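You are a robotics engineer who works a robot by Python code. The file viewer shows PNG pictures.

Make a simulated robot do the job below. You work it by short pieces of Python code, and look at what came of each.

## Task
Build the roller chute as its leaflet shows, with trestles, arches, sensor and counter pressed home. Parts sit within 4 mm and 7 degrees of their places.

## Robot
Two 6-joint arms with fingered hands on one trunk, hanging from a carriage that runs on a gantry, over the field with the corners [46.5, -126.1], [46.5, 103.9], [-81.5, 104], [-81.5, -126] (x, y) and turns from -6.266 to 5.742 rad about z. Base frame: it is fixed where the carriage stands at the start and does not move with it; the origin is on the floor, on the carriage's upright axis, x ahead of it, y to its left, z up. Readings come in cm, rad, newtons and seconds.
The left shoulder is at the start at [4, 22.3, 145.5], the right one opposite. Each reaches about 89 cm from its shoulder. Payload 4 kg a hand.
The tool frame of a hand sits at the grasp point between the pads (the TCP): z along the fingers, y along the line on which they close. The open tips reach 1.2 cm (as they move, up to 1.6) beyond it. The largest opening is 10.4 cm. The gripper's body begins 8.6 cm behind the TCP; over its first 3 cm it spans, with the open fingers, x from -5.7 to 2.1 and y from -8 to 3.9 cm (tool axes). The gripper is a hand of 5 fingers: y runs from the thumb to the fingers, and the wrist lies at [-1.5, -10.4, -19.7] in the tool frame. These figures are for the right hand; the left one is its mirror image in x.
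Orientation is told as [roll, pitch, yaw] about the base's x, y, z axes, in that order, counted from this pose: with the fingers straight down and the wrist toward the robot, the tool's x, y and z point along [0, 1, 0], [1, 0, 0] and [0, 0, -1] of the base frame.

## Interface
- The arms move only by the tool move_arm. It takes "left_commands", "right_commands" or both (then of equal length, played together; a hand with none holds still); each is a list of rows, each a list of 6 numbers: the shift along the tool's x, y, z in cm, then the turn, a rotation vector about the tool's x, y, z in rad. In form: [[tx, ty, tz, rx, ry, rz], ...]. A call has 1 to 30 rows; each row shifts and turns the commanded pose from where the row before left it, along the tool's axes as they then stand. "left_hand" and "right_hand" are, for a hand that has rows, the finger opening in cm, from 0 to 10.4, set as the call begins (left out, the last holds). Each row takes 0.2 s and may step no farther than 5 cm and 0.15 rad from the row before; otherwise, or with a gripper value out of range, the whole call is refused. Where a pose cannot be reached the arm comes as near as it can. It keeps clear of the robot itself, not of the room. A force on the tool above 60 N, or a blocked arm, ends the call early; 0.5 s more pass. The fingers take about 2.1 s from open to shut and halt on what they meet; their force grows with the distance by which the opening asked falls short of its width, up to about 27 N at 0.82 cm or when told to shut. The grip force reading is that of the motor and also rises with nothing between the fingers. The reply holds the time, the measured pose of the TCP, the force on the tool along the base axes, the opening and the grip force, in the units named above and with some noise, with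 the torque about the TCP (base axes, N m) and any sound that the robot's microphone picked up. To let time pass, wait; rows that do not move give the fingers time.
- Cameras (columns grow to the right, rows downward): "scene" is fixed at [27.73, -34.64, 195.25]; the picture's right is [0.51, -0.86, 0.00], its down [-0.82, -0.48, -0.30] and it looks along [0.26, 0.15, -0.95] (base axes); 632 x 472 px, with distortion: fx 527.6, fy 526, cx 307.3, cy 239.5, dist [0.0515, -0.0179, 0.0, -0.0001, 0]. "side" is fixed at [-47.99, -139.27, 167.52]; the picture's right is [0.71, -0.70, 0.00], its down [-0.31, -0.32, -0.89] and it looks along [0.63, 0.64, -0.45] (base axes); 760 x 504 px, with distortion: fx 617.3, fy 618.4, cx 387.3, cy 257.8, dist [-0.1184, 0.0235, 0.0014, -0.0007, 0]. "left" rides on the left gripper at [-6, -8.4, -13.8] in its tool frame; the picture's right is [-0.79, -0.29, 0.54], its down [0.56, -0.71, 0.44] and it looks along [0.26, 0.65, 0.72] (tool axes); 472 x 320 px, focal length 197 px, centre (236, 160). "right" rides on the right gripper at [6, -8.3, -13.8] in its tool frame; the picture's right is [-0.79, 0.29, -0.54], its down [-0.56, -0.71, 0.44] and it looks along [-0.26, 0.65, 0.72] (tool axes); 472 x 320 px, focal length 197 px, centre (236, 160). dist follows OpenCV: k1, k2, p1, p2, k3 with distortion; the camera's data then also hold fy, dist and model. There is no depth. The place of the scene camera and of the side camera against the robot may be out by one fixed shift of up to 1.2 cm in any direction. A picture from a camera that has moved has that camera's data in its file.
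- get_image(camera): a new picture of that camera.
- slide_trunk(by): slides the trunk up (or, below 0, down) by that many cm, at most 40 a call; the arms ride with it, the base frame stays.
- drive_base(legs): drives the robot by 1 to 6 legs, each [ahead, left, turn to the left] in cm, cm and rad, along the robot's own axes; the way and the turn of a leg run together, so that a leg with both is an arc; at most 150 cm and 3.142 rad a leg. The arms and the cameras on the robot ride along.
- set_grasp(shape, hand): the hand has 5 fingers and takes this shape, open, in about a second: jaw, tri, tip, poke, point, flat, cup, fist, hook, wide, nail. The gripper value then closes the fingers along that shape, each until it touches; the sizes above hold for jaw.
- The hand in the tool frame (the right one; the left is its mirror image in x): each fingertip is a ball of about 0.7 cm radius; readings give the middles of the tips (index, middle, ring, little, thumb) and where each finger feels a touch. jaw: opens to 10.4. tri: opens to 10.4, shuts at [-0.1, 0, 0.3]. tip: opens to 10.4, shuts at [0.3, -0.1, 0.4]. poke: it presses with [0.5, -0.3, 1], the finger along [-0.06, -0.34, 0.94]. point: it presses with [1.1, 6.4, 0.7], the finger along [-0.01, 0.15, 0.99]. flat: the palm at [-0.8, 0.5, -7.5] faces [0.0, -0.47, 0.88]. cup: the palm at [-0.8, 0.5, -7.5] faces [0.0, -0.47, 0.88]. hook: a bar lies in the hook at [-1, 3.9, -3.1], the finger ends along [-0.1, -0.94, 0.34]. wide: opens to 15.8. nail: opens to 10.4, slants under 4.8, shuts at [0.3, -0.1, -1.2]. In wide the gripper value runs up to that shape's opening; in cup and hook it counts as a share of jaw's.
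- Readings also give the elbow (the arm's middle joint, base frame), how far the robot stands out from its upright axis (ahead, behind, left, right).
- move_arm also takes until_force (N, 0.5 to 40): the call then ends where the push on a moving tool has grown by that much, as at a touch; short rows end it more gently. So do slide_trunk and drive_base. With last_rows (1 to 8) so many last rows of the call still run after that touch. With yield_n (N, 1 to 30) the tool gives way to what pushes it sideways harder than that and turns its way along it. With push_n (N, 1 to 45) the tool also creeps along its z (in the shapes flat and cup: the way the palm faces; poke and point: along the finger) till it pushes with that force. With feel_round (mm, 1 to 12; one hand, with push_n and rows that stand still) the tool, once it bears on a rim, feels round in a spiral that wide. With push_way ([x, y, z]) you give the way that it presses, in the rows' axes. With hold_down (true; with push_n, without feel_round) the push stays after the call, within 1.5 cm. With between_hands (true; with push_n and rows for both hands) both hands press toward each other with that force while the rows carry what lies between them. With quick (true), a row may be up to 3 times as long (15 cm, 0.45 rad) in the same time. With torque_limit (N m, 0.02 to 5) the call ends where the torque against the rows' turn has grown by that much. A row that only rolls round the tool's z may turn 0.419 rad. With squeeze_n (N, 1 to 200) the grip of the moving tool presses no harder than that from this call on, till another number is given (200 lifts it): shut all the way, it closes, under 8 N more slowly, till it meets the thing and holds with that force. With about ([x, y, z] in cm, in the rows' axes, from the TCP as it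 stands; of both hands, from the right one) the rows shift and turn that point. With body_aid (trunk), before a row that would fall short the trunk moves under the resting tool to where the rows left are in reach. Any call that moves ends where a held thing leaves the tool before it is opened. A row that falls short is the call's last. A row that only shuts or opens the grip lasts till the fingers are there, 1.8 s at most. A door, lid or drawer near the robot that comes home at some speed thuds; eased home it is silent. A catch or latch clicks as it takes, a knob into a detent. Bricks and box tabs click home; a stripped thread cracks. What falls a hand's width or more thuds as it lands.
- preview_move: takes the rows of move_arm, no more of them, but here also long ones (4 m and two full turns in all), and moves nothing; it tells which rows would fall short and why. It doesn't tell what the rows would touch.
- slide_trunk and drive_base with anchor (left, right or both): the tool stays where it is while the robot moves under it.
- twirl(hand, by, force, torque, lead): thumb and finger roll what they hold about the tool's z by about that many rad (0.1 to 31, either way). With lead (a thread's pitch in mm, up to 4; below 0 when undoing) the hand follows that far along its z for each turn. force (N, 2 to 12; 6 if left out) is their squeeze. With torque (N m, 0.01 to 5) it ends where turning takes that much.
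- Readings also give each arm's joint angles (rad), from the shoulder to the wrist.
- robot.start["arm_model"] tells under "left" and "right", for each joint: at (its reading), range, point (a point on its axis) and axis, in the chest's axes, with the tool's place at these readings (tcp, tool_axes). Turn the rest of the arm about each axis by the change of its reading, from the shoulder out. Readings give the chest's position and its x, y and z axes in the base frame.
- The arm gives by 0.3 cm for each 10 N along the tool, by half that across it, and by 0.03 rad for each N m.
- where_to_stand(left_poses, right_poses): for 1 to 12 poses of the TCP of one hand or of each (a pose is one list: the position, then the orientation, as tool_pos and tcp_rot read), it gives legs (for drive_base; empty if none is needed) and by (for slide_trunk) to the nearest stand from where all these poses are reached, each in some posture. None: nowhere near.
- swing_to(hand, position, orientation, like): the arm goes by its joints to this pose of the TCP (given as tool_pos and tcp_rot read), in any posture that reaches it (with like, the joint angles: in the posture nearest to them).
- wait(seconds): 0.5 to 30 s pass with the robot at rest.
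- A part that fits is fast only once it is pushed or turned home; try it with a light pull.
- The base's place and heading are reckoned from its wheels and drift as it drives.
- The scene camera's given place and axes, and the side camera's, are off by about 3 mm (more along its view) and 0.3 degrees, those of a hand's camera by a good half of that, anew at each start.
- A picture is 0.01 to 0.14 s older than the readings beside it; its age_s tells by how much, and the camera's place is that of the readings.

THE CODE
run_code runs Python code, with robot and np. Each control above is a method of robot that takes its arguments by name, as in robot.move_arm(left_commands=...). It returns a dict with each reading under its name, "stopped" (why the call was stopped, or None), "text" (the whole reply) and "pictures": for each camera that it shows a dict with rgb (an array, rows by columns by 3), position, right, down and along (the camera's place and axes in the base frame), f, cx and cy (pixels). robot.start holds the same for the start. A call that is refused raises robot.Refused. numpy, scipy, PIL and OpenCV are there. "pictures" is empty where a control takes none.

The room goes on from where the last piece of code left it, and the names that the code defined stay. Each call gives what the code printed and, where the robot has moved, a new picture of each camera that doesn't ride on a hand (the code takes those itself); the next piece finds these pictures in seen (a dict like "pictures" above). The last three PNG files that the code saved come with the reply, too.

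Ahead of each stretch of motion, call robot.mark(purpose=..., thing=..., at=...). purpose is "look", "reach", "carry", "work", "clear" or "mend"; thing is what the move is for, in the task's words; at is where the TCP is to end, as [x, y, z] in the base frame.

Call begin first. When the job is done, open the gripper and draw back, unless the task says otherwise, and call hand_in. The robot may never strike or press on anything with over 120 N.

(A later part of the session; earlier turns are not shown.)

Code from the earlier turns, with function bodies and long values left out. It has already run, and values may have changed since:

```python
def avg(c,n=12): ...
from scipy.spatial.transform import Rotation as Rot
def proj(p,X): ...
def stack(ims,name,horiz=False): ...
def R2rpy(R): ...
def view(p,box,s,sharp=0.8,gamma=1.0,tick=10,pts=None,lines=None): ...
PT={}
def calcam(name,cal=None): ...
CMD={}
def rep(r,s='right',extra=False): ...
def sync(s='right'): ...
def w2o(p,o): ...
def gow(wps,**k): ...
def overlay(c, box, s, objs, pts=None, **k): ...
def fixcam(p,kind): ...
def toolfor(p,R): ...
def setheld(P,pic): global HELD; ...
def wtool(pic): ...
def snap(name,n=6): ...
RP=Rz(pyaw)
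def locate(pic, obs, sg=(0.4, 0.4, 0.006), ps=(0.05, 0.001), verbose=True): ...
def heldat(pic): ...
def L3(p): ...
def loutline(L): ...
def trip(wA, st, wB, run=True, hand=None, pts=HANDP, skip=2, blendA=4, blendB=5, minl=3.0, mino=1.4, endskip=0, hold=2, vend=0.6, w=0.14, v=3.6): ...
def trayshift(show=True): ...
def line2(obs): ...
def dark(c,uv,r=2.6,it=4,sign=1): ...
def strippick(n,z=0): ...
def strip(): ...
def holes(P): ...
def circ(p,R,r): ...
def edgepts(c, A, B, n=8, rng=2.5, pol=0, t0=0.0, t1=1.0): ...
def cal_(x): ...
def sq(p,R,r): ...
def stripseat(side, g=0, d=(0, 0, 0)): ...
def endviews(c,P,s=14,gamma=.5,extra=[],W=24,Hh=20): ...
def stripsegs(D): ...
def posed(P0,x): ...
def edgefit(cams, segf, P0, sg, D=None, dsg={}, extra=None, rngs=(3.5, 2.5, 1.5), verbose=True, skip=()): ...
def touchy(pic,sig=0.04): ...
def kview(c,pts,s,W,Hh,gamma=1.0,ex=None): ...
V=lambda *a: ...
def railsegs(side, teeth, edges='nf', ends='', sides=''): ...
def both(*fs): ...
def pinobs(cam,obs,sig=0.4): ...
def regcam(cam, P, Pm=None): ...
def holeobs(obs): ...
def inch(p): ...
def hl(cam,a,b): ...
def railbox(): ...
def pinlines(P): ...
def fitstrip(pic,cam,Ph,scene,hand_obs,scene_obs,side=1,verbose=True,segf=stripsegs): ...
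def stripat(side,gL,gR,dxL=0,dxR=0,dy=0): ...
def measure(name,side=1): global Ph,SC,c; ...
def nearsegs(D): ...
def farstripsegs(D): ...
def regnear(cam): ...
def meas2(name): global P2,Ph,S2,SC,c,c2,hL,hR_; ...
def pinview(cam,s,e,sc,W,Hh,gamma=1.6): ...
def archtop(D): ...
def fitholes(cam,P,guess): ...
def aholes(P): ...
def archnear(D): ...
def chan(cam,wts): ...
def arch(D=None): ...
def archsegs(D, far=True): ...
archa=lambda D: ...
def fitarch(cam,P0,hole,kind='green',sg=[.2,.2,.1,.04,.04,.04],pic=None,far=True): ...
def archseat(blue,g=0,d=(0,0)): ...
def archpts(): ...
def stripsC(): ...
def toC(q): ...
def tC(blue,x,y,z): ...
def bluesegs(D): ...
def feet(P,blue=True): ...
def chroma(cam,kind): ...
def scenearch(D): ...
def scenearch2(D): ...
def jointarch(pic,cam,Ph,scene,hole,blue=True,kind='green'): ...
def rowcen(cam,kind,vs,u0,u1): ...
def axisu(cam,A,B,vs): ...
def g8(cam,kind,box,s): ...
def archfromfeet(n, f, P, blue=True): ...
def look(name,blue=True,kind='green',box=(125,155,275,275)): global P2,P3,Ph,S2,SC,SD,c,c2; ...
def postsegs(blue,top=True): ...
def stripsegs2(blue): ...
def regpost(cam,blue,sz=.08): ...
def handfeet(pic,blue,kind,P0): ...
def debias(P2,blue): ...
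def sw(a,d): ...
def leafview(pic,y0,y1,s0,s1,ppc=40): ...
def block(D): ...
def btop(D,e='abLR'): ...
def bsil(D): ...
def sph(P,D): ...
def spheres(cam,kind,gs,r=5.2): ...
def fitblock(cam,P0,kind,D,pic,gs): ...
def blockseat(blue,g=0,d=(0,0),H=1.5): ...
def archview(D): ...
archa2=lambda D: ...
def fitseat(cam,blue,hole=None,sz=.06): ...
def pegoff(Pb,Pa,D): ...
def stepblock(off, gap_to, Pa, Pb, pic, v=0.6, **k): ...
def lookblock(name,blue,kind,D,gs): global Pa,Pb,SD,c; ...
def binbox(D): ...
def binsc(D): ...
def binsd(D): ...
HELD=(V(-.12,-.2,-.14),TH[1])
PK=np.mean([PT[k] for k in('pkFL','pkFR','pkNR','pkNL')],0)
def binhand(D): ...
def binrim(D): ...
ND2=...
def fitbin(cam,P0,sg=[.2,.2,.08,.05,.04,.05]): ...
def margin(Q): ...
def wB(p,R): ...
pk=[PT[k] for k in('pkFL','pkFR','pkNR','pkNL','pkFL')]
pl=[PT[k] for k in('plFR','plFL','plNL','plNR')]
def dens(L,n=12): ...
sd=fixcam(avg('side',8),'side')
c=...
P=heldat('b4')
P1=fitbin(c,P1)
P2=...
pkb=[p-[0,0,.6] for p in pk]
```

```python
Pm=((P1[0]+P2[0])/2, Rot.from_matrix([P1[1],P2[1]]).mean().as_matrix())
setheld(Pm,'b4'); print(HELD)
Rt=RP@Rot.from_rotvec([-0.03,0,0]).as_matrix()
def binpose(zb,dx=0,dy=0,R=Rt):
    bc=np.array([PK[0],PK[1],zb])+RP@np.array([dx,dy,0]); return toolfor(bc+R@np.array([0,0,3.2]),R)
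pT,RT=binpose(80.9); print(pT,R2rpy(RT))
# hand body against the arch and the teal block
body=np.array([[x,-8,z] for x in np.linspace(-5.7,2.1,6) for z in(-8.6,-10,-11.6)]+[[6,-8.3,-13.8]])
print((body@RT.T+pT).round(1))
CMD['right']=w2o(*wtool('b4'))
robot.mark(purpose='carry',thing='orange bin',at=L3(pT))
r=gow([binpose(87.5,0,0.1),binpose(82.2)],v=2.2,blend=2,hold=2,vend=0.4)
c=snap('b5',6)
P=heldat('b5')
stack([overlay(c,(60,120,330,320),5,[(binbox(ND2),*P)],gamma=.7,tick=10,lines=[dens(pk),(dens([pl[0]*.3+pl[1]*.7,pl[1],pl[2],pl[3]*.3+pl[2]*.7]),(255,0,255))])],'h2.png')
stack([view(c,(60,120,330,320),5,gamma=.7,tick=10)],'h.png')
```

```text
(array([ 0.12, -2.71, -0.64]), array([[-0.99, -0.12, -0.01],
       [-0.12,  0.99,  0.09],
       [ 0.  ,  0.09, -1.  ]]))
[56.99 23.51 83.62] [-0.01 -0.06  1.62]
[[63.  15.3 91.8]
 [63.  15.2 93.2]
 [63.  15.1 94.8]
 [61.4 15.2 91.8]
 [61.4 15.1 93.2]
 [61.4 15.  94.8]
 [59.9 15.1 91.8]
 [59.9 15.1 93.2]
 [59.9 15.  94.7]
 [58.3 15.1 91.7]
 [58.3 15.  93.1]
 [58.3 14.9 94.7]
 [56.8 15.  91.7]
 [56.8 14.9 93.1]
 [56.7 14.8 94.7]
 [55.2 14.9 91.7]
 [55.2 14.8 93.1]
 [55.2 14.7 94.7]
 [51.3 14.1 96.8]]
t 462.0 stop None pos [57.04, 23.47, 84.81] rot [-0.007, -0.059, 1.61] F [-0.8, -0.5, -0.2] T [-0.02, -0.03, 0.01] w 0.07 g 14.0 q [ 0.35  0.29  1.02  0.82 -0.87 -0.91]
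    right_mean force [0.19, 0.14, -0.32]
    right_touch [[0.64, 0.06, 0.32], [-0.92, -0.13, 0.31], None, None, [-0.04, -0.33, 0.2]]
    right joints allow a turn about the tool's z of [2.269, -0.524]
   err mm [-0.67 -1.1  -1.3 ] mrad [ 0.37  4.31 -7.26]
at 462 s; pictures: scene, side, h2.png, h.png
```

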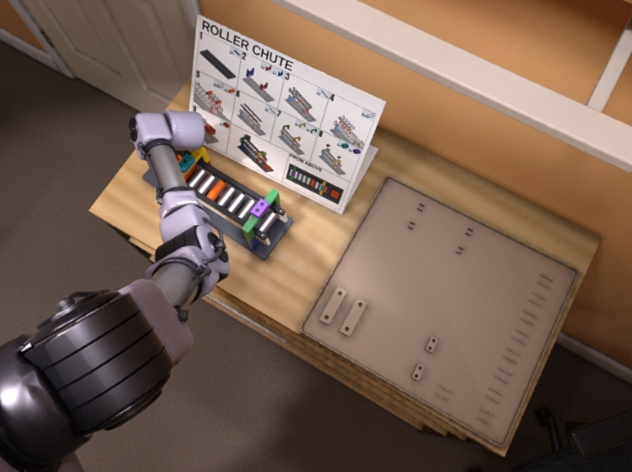

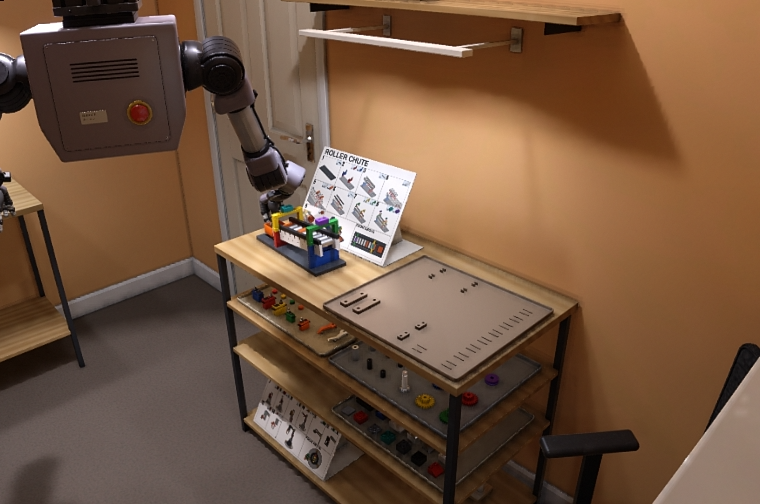

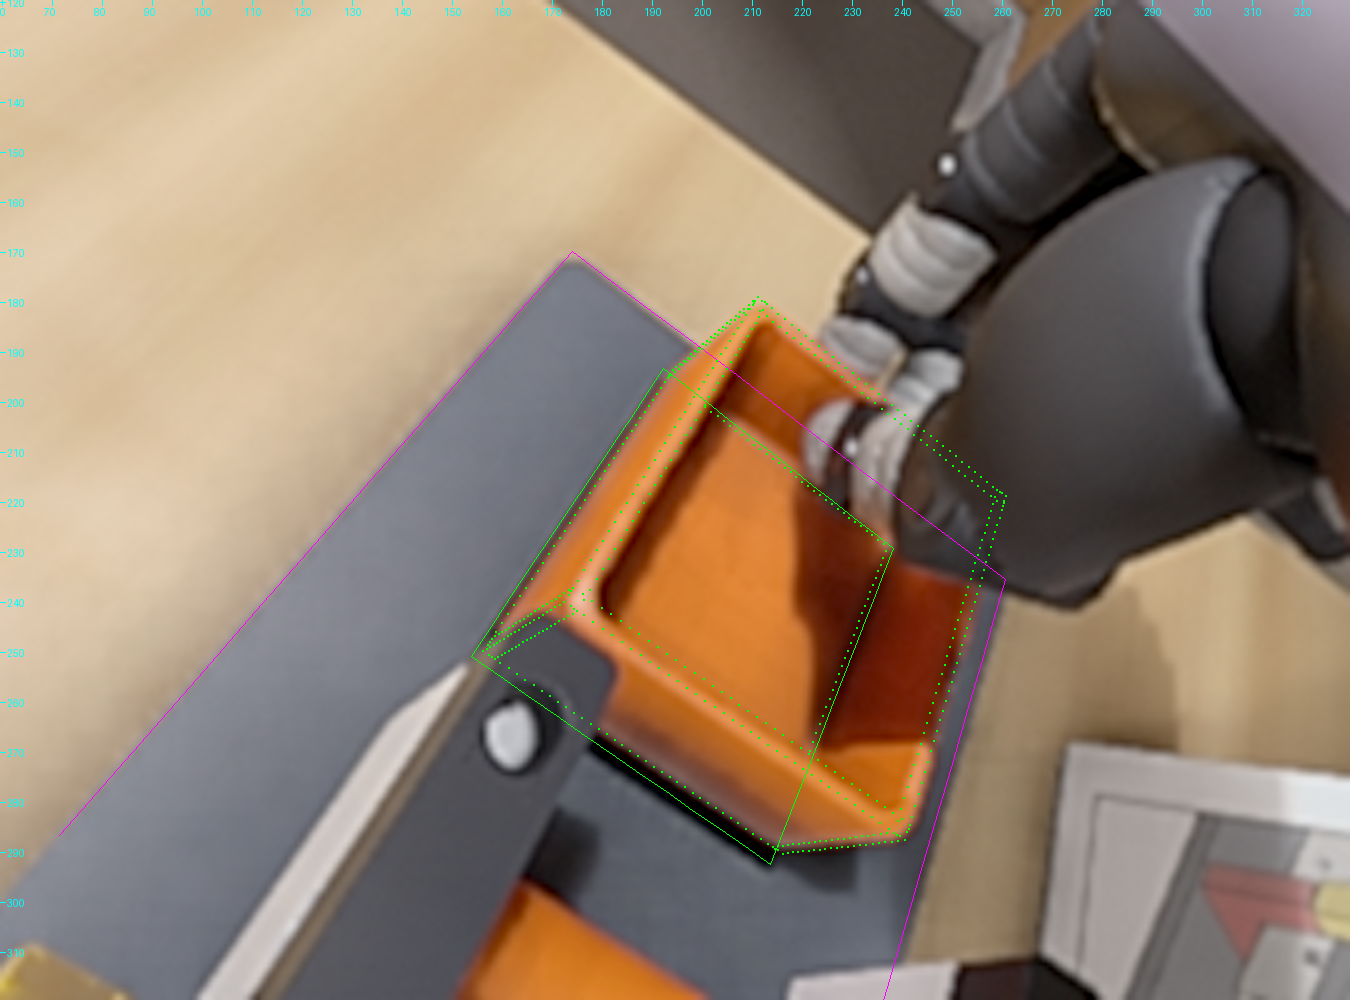

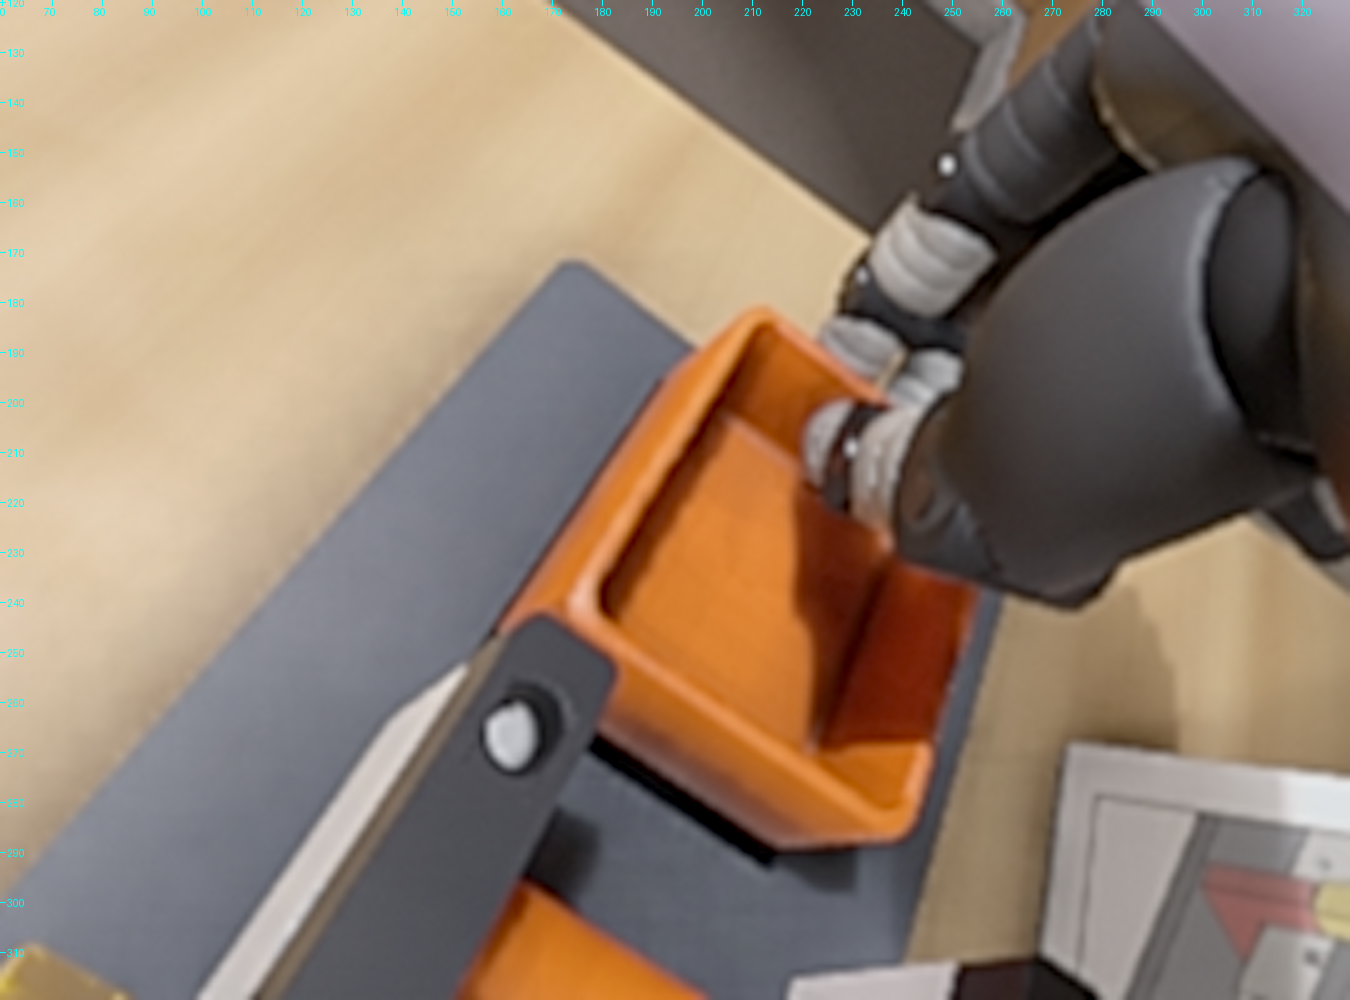

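```python
c=locate('b5',[(PT['pkFR'],(213.8,292.6),.5),(PT['plNL'],(174,170.2),.7)],(.12,.12,.001))
P=heldat('b5')
def binhand2(D):
    L,H=D['L'],D['H']; b=D.get('b',L)
    return [('x+',V(L,-L+.6,0),V(L,0,0),5),('y+',V(-L+.6,L,0),V(-.6,L,0),4),('x-b',V(-b,-L+1.2,-H),V(-b,L-.6,-H),7),('y-b',V(-.2,-b,-H),V(L-.6,-b,-H),5)]
P3,_=edgefit([(chroma(c,'orange'),.4,binhand2),(chan(c,[0,2,1]),.4,binrim)],None,P,[.1,.1,.05,.02,.02,.02],ND2,{},rngs=(3,2,1.5))
for Q in (P,P3):
    bc=Q[0]+Q[1]@np.array([0,0,-3.2]); print(RP.T@(bc-PK),Rot.from_matrix(RP.T@Q[1]).as_rotvec().round(3))
print(wtool('b5')[0])
stack([view(c,(145,170,265,300),9,gamma=.6,tick=5),overlay(c,(145,170,265,300),9,[(binbox(ND2),*P3)],gamma=.6,tick=5,lines=[(dens(pk),(0,255,255))])],'h.png',True)
```

```text
ep [-0.0341, -0.1279, 0.0034] pic [ 0. -0. -0. -0. -0. -0.] res (-0.0,0.1) (0.1,-0.2)
0x+:5 -0.17/0.34 0y+:4 0.33/0.14 0x-b:7 0.10/0.09 0y-b:5 0.02/0.08 1xi:7 -0.01/0.20 1yi:4 -0.41/0.15
offset [-0.007, -0.031, 0.052, -0.005, 0.011, 0.009] sd [0.012, 0.044, 0.028, 0.015, 0.005, 0.005] {}
[-0.1  -0.11  0.66] [-0.03  0.   -0.01]
[-0.14 -0.15  0.71] [-0.04  0.02  0.  ]
[56.91 23.41 84.8 ]
at 462 s; pictures: none, as the robot has not moved
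```

```python
setheld(((P[0]+P3[0])/2,Rot.from_matrix([P[1],P3[1]]).mean().as_matrix()),'b5')
CMD['right']=w2o(*wtool('b5'))
r=gow([binpose(81.75,0,0),binpose(80.3,0,0)],v=0.45,blend=0.2,vend=0.3,until_force=4)
c=snap('b6',6)
P=heldat('b6')
P4,_=edgefit([(chroma(c,'orange'),.4,binhand2),(chan(c,[0,2,1]),.4,binrim)],None,P,[.1,.1,.1,.04,.03,.02],ND2,{},rngs=(3,2,1.5))
for Q in (P,P4):
    bc=Q[0]+Q[1]@np.array([0,0,-3.2]); print(RP.T@(bc-PK),Rot.from_matrix(RP.T@Q[1]).as_rotvec().round(3))
stack([view(c,(145,160,275,305),7,gamma=.6,tick=10),overlay(c,(145,160,275,305),7,[(binbox(ND2),*P4)],gamma=.6,tick=10,lines=[(dens(pk),(0,255,255))])],'h.png',True)
```

```text
t 463.4 stop stopped in row 4 (right hand): the force on the tool changed by as much as was asked; the commanded pose now lies on the row's line, as far along as the tool got pos [57.17, 23.71, 84.02] rot [-0.015, -0.062, 1.619] F [0.5, 1.1, -0.4] T [0.04, 0.04, -0.01] w 0.07 g 13.9 q [ 0.37  0.29  0.96  0.84 -0.85 -0.96]
    right_touch [[0.6, 0.09, 0.34], [-0.89, -0.04, 0.3], None, None, [-0.09, -0.32, 0.16]]
    right joints allow a turn about the tool's z of [2.094, -0.349]
    stopped in row 4 (right hand) the force on the tool changed by as much as was asked; the commanded pose now lies on the row's line, as far along as the tool got
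0x+:5 -0.16/0.20 0y+:4 0.13/0.09 0x-b:7 0.14/0.23 0y-b:5 0.07/0.10 1xi:7 -0.03/0.17 1yi:4 -0.32/0.20
offset [0.002, 0.005, 0.13, -0.021, 0.015, 0.009] sd [0.012, 0.058, 0.032, 0.02, 0.005, 0.006] {}
[ 0.01  0.08 -0.09] [-0.03  0.01  0.01]
[-0.04  0.02  0.05] [-0.05  0.02  0.02]
at 463 s; pictures: scene, side, h.png
```

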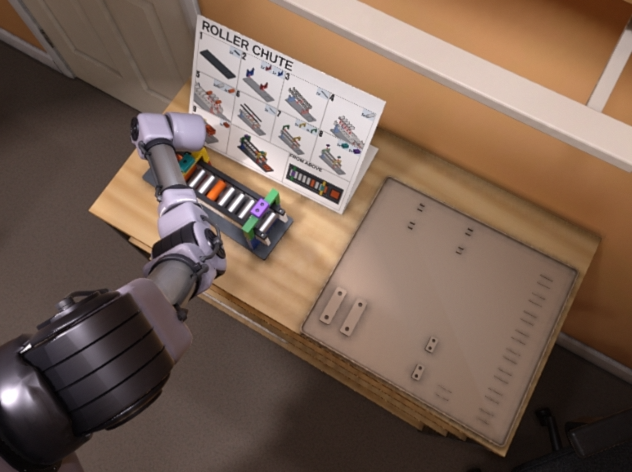

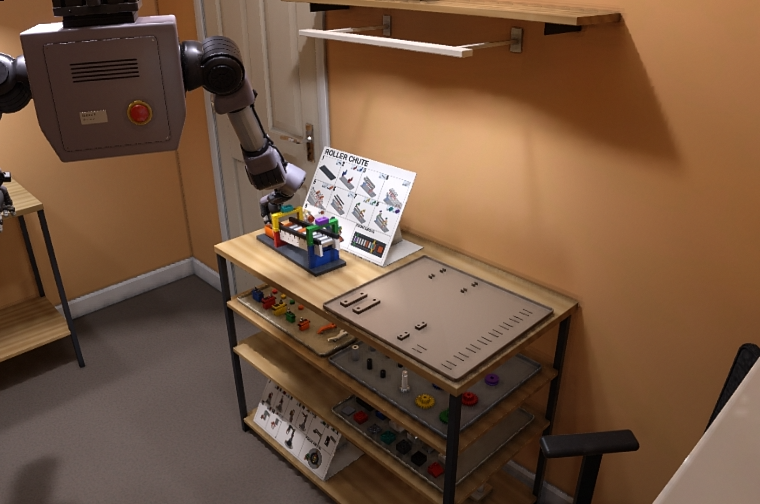

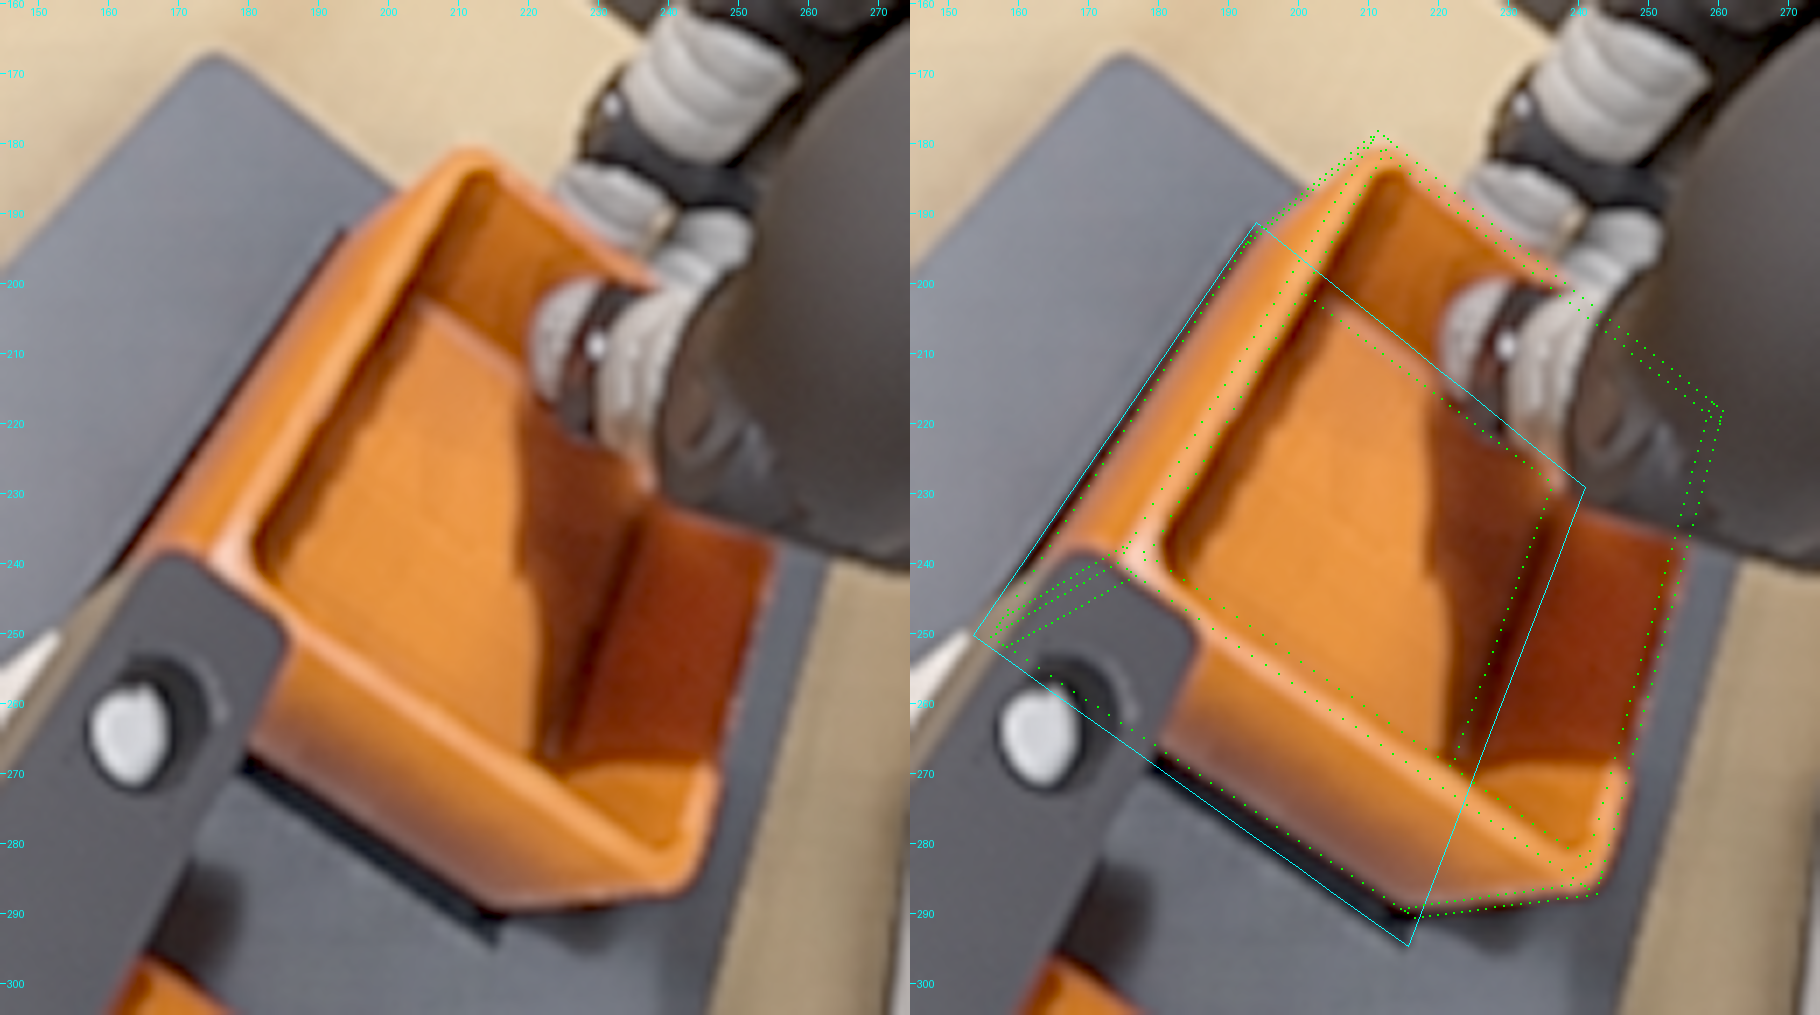

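```python
robot.mark(purpose='work',thing='orange bin',at=L3(pT))
tp,tR=wtool('b6')
d=tR.T@(RP@np.array([-0.02,-0.15,0])); dn=tR.T@np.array([0,0,-1.])
rows=[list(d/3)+[0,0,0]]*3+[[0]*6]*5
r=robot.move_arm(right_commands=rows,push_n=3,push_way=list(dn)); rep(r); sync()
c=snap('b7',6)
P=heldat('b7')
P5,_=edgefit([(chroma(c,'orange'),.4,binhand2),(chan(c,[0,2,1]),.4,binrim)],None,P,[.1,.1,.1,.04,.03,.02],ND2,{},rngs=(3,2,1.5))
for Q in (P,P5):
    bc=Q[0]+Q[1]@np.array([0,0,-3.2]); print(RP.T@(bc-PK),Rot.from_matrix(RP.T@Q[1]).as_rotvec().round(3))
stack([view(c,(145,160,275,305),7,gamma=.6,tick=10),overlay(c,(145,160,275,305),7,[(binbox(ND2),*P5)],gamma=.6,tick=10,lines=[(dens(pk),(0,255,255))])],'h.png',True)
```

```text
t 465.1 stop None pos [57.27, 23.38, 83.88] rot [-0.015, -0.062, 1.619] F [0.0, -0.1, 1.9] T [0.01, -0.06, 0.0] w 0.07 g 13.3 q [ 0.37  0.29  0.96  0.84 -0.84 -0.96]
    right_mean force [-0.46, 0.45, 1.75]
    right_touch [[0.59, 0.06, 0.29], [-1.01, -0.15, 0.3], None, None, [-0.08, -0.32, 0.21]]
    right joints allow a turn about the tool's z of [2.094, -0.349]
0x+:5 -0.11/0.24 0y+:4 0.30/0.18 0x-b:7 0.01/0.48 0y-b:5 0.04/0.15 1xi:7 0.02/0.17 1yi:4 -0.40/0.08
offset [-0.002, -0.017, 0.055, -0.014, -0.043, 0.014] sd [0.013, 0.06, 0.033, 0.021, 0.005, 0.006] {}
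[ 0.1  -0.16 -0.25] [-0.03  0.    0.01]
[ 0.24 -0.21 -0.19] [-0.04 -0.04  0.02]
at 465 s; pictures: scene, side, h.png
```

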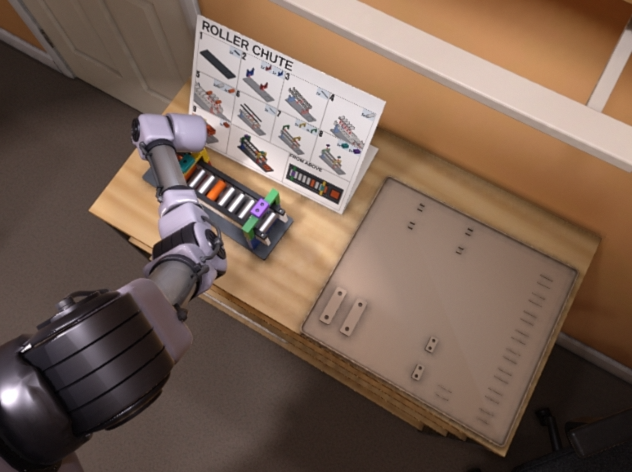

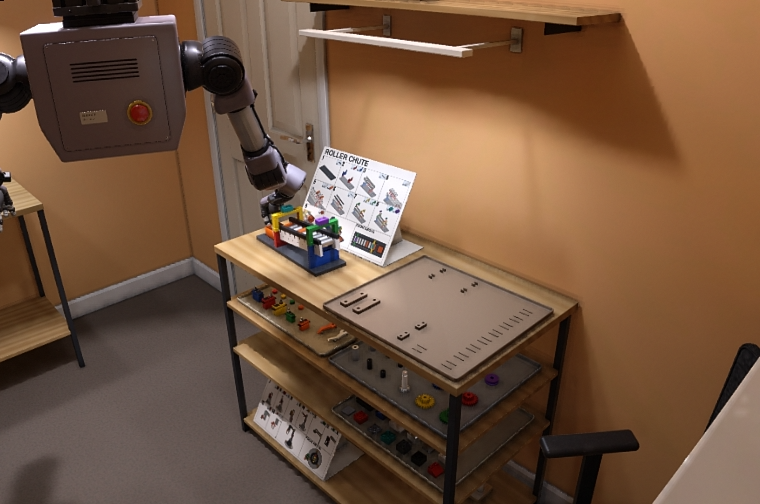

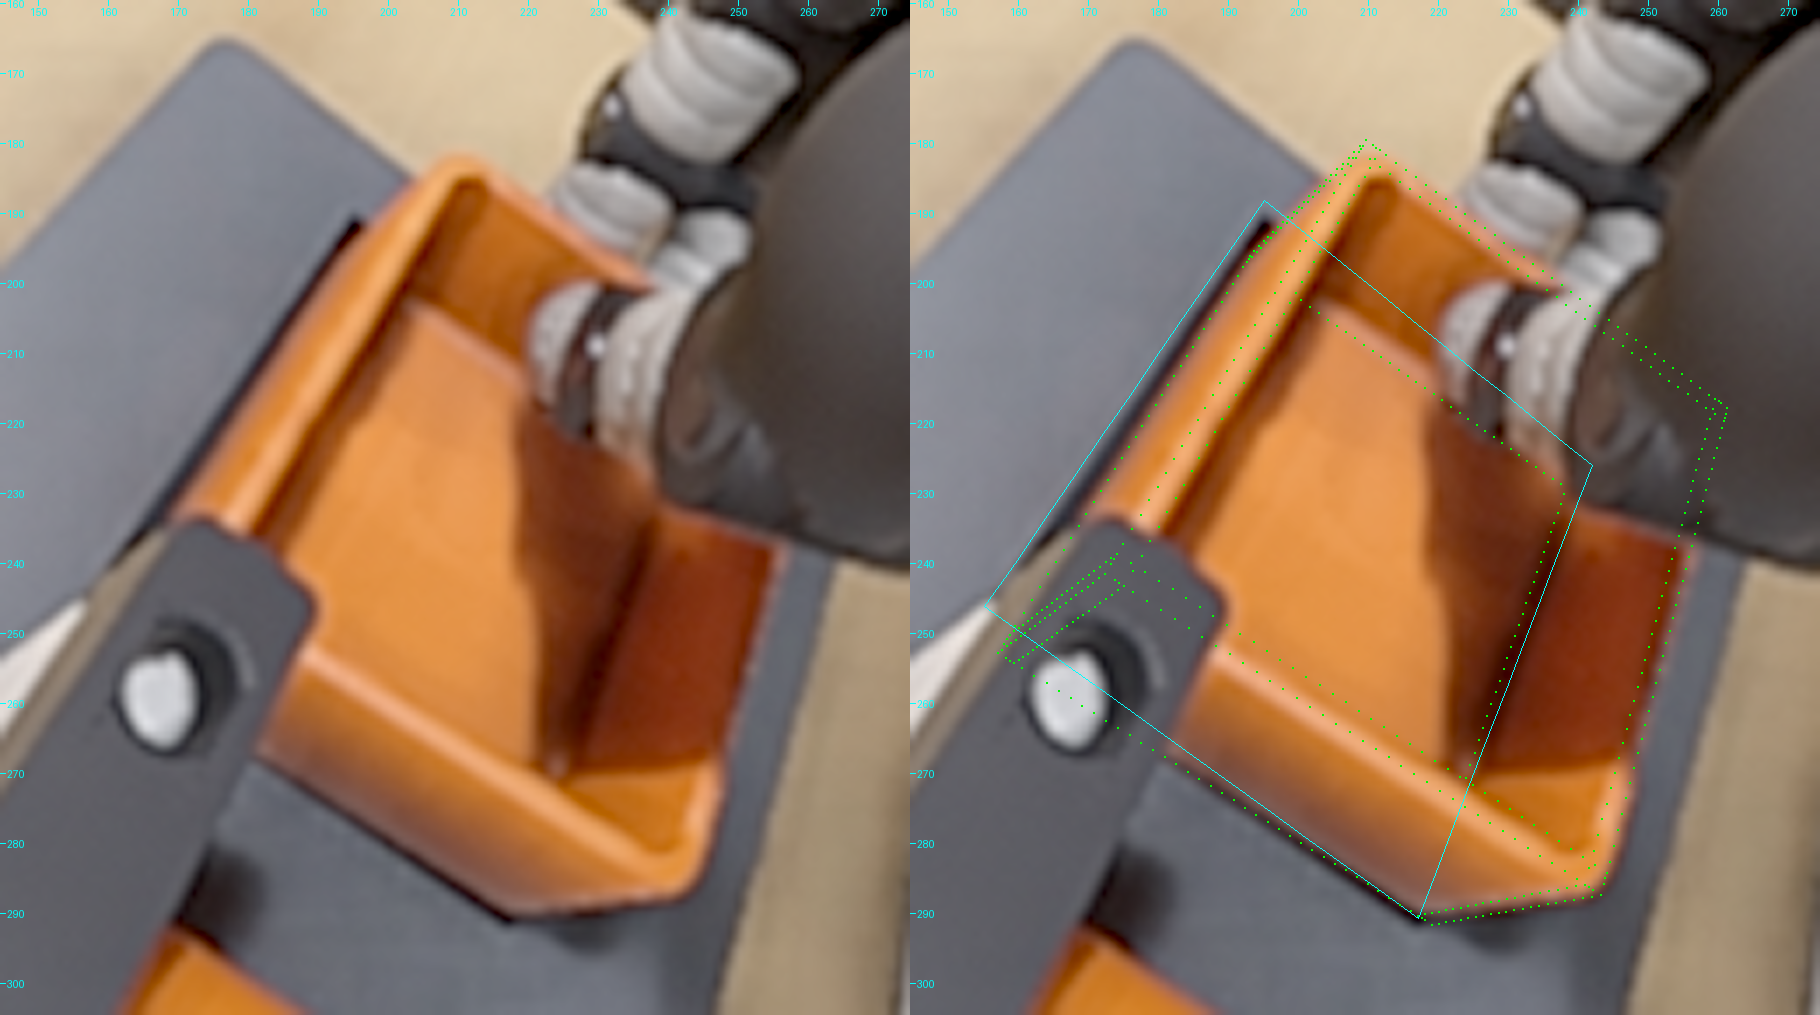

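```python
tp,tR=wtool('b7')
d=tR.T@(RP@np.array([-0.2,0.04,0])); dn=tR.T@np.array([0,0,-1.])
rows=[list(d/3)+[0,0,0]]*3+[[0]*6]*5
r=robot.move_arm(right_commands=rows,push_n=3,push_way=list(dn)); rep(r); sync()
c=snap('b8',6)
P=heldat('b8')
P6,_=edgefit([(chroma(c,'orange'),.4,binhand2),(chan(c,[0,2,1]),.4,binrim)],None,P,[.1,.1,.1,.04,.03,.02],ND2,{},rngs=(3,2,1.5))
for Q in (P,P6):
    bc=Q[0]+Q[1]@np.array([0,0,-3.2]); print(RP.T@(bc-PK),Rot.from_matrix(RP.T@Q[1]).as_rotvec().round(3))
stack([view(c,(145,160,275,305),7,gamma=.6,tick=10),overlay(c,(145,160,275,305),7,[(binbox(ND2),*P6)],gamma=.6,tick=10,lines=[(dens(pk),(0,255,255))])],'h.png',True)
```

```text
t 467.1 stop None pos [57.09, 23.49, 83.33] rot [-0.015, -0.062, 1.619] F [0.7, 0.4, 0.0] T [-0.01, -0.01, -0.01] w 0.07 g 13.9 q [ 0.38  0.28  0.93  0.85 -0.83 -0.98]
    right_mean force [0.82, 0.32, 0.07]
    right_touch [[0.56, 0.05, 0.35], [-0.99, -0.16, 0.31], None, None, [-0.11, -0.26, 0.25]]
    right joints allow a turn about the tool's z of [2.094, -0.349]
0x+:5 -0.20/0.26 0y+:4 0.14/0.11 0x-b:7 0.14/0.33 0y-b:5 0.18/0.25 1xi:7 -0.01/0.10 1yi:4 -0.54/0.07
offset [0.067, 0.029, -0.015, -0.001, -0.013, 0.015] sd [0.013, 0.06, 0.034, 0.021, 0.005, 0.006] {}
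[-0.1  -0.1  -0.73] [-0.03  0.    0.01]
[ 0.01 -0.07 -0.75] [-0.03 -0.01  0.02]
at 467 s; pictures: scene, side, h.png
```

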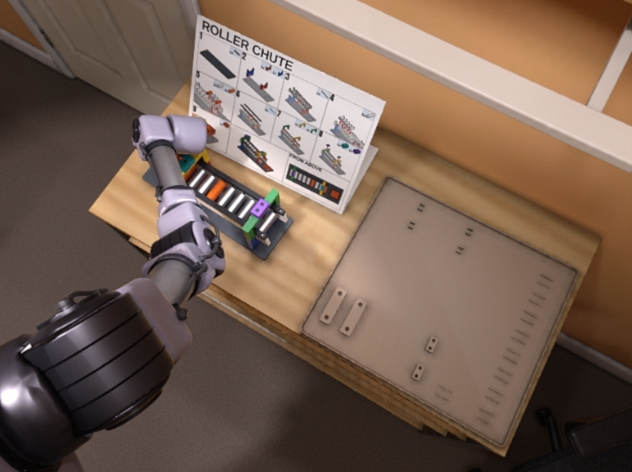

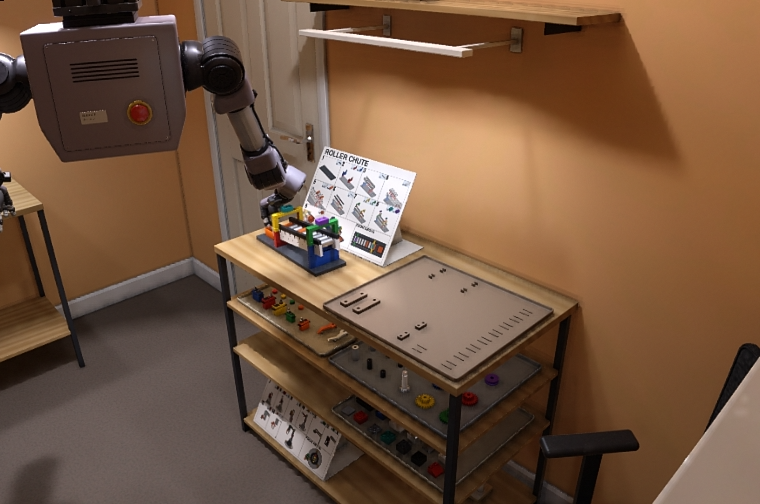

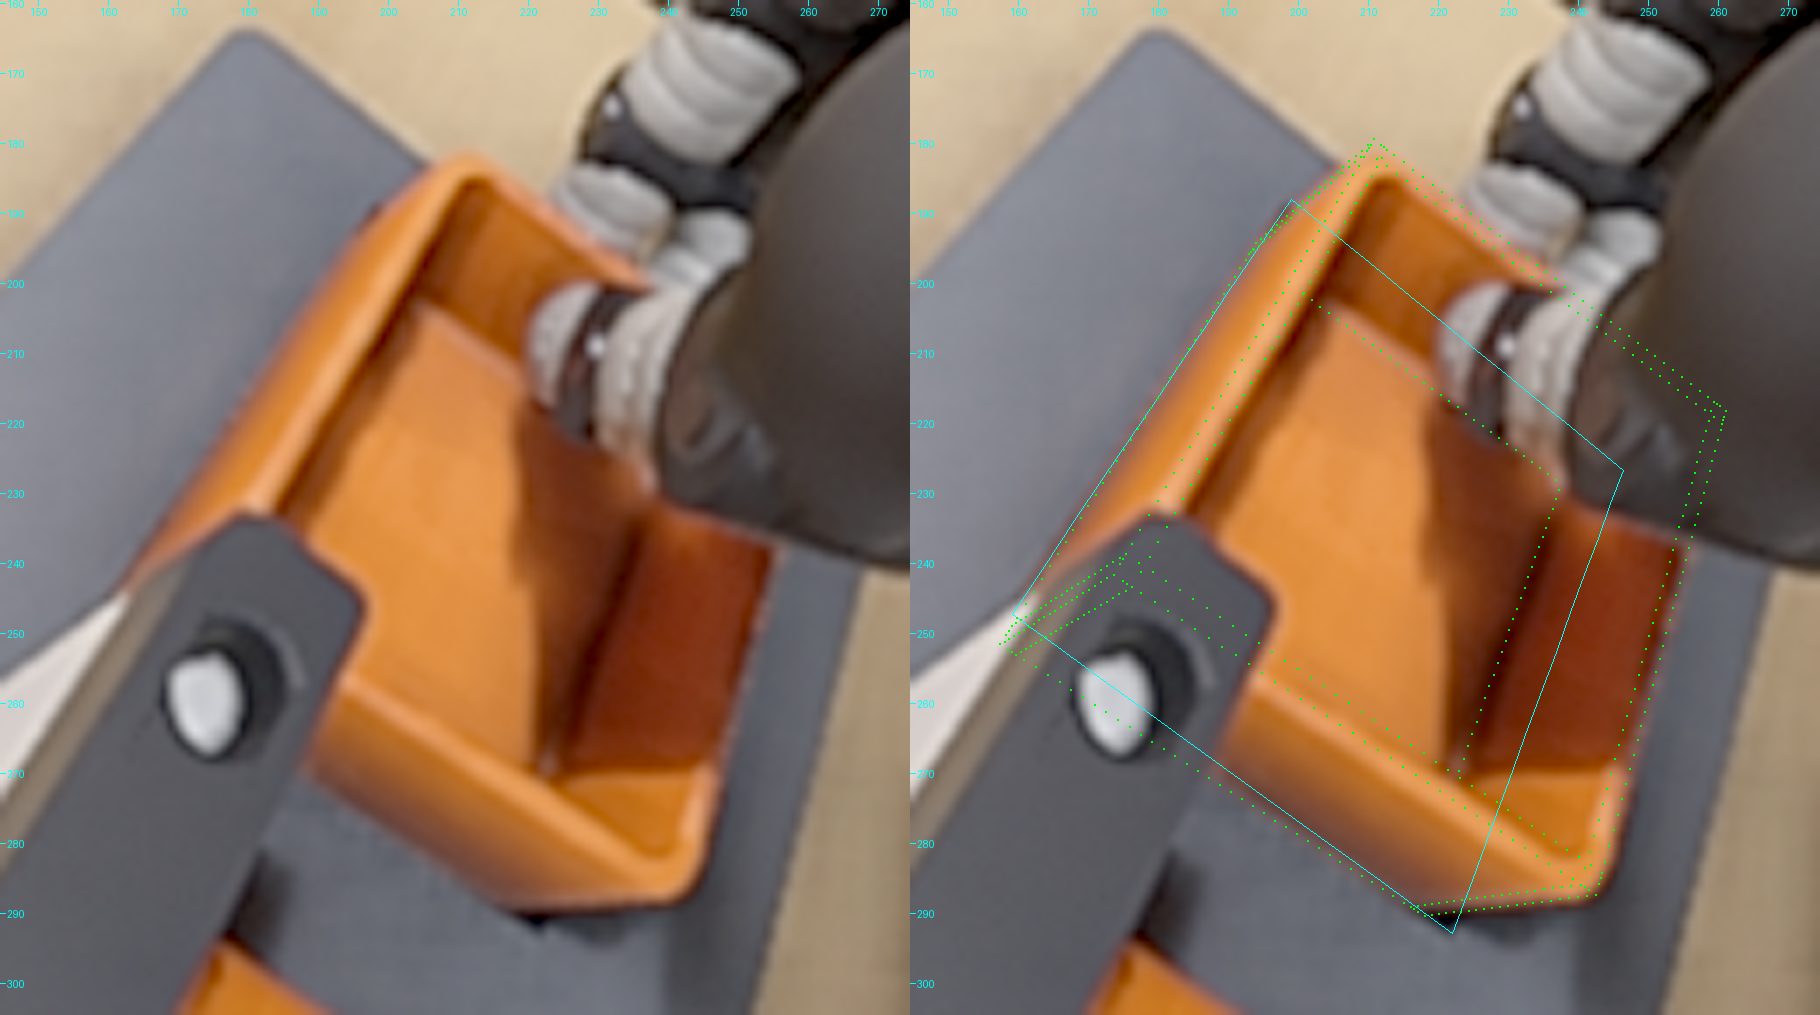

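```python
CMD['right']=w2o(*wtool('b8'))
tp,tR=wtool('b8')
r=gow([(tp+[0.03,0.03,-0.8],tR)],v=0.35,vend=0.3,until_force=4)
c=snap('b9',6)
P=heldat('b9')
P7,_=edgefit([(chroma(c,'orange'),.4,lambda D:binhand2(D)[:2]),(chan(c,[0,2,1]),.4,binrim)],None,P,[.1,.1,.1,.03,.03,.02],ND2,{},rngs=(3,2,1.5))
for Q in (P,P7):
    bc=Q[0]+Q[1]@np.array([0,0,-3.2]); print(RP.T@(bc-PK),Rot.from_matrix(RP.T@Q[1]).as_rotvec().round(3))
stack([view(c,(145,160,275,305),7,gamma=.6,tick=10),overlay(c,(145,160,275,305),7,[(binbox(ND2),*P7)],gamma=.6,tick=10,lines=[(dens(pk),(0,255,255))])],'h.png',True)
```

```text
t 468.2 stop stopped in row 3 (right hand): the force on the tool changed by as much as was asked; the commanded pose now lies on the row's line, as far along as the tool got pos [57.13, 23.66, 83.09] rot [-0.015, -0.062, 1.619] F [0.8, -1.1, 1.5] T [0.0, -0.03, -0.02] w 0.08 g 14.0 q [ 0.38  0.28  0.92  0.86 -0.82 -0.99]
    right_touch [[0.62, 0.12, 0.3], [-0.98, -0.1, 0.3], None, None, [-0.09, -0.24, 0.16]]
    right joints allow a turn about the tool's z of [2.094, -0.349]
    stopped in row 3 (right hand) the force on the tool changed by as much as was asked; the commanded pose now lies on the row's line, as far along as the tool got
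0x+:5 -0.03/0.22 0y+:4 0.30/0.06 1xi:7 0.01/0.19 1yi:4 -0.31/0.14
offset [0.066, -0.003, 0.069, -0.009, -0.015, 0.012] sd [0.023, 0.07, 0.063, 0.022, 0.014, 0.009] {}
[-0.02  0.03 -1.02] [-0.03  0.    0.01]
[ 0.09  0.01 -0.95] [-0.04 -0.01  0.02]
at 468 s; pictures: scene, side, h.png
```

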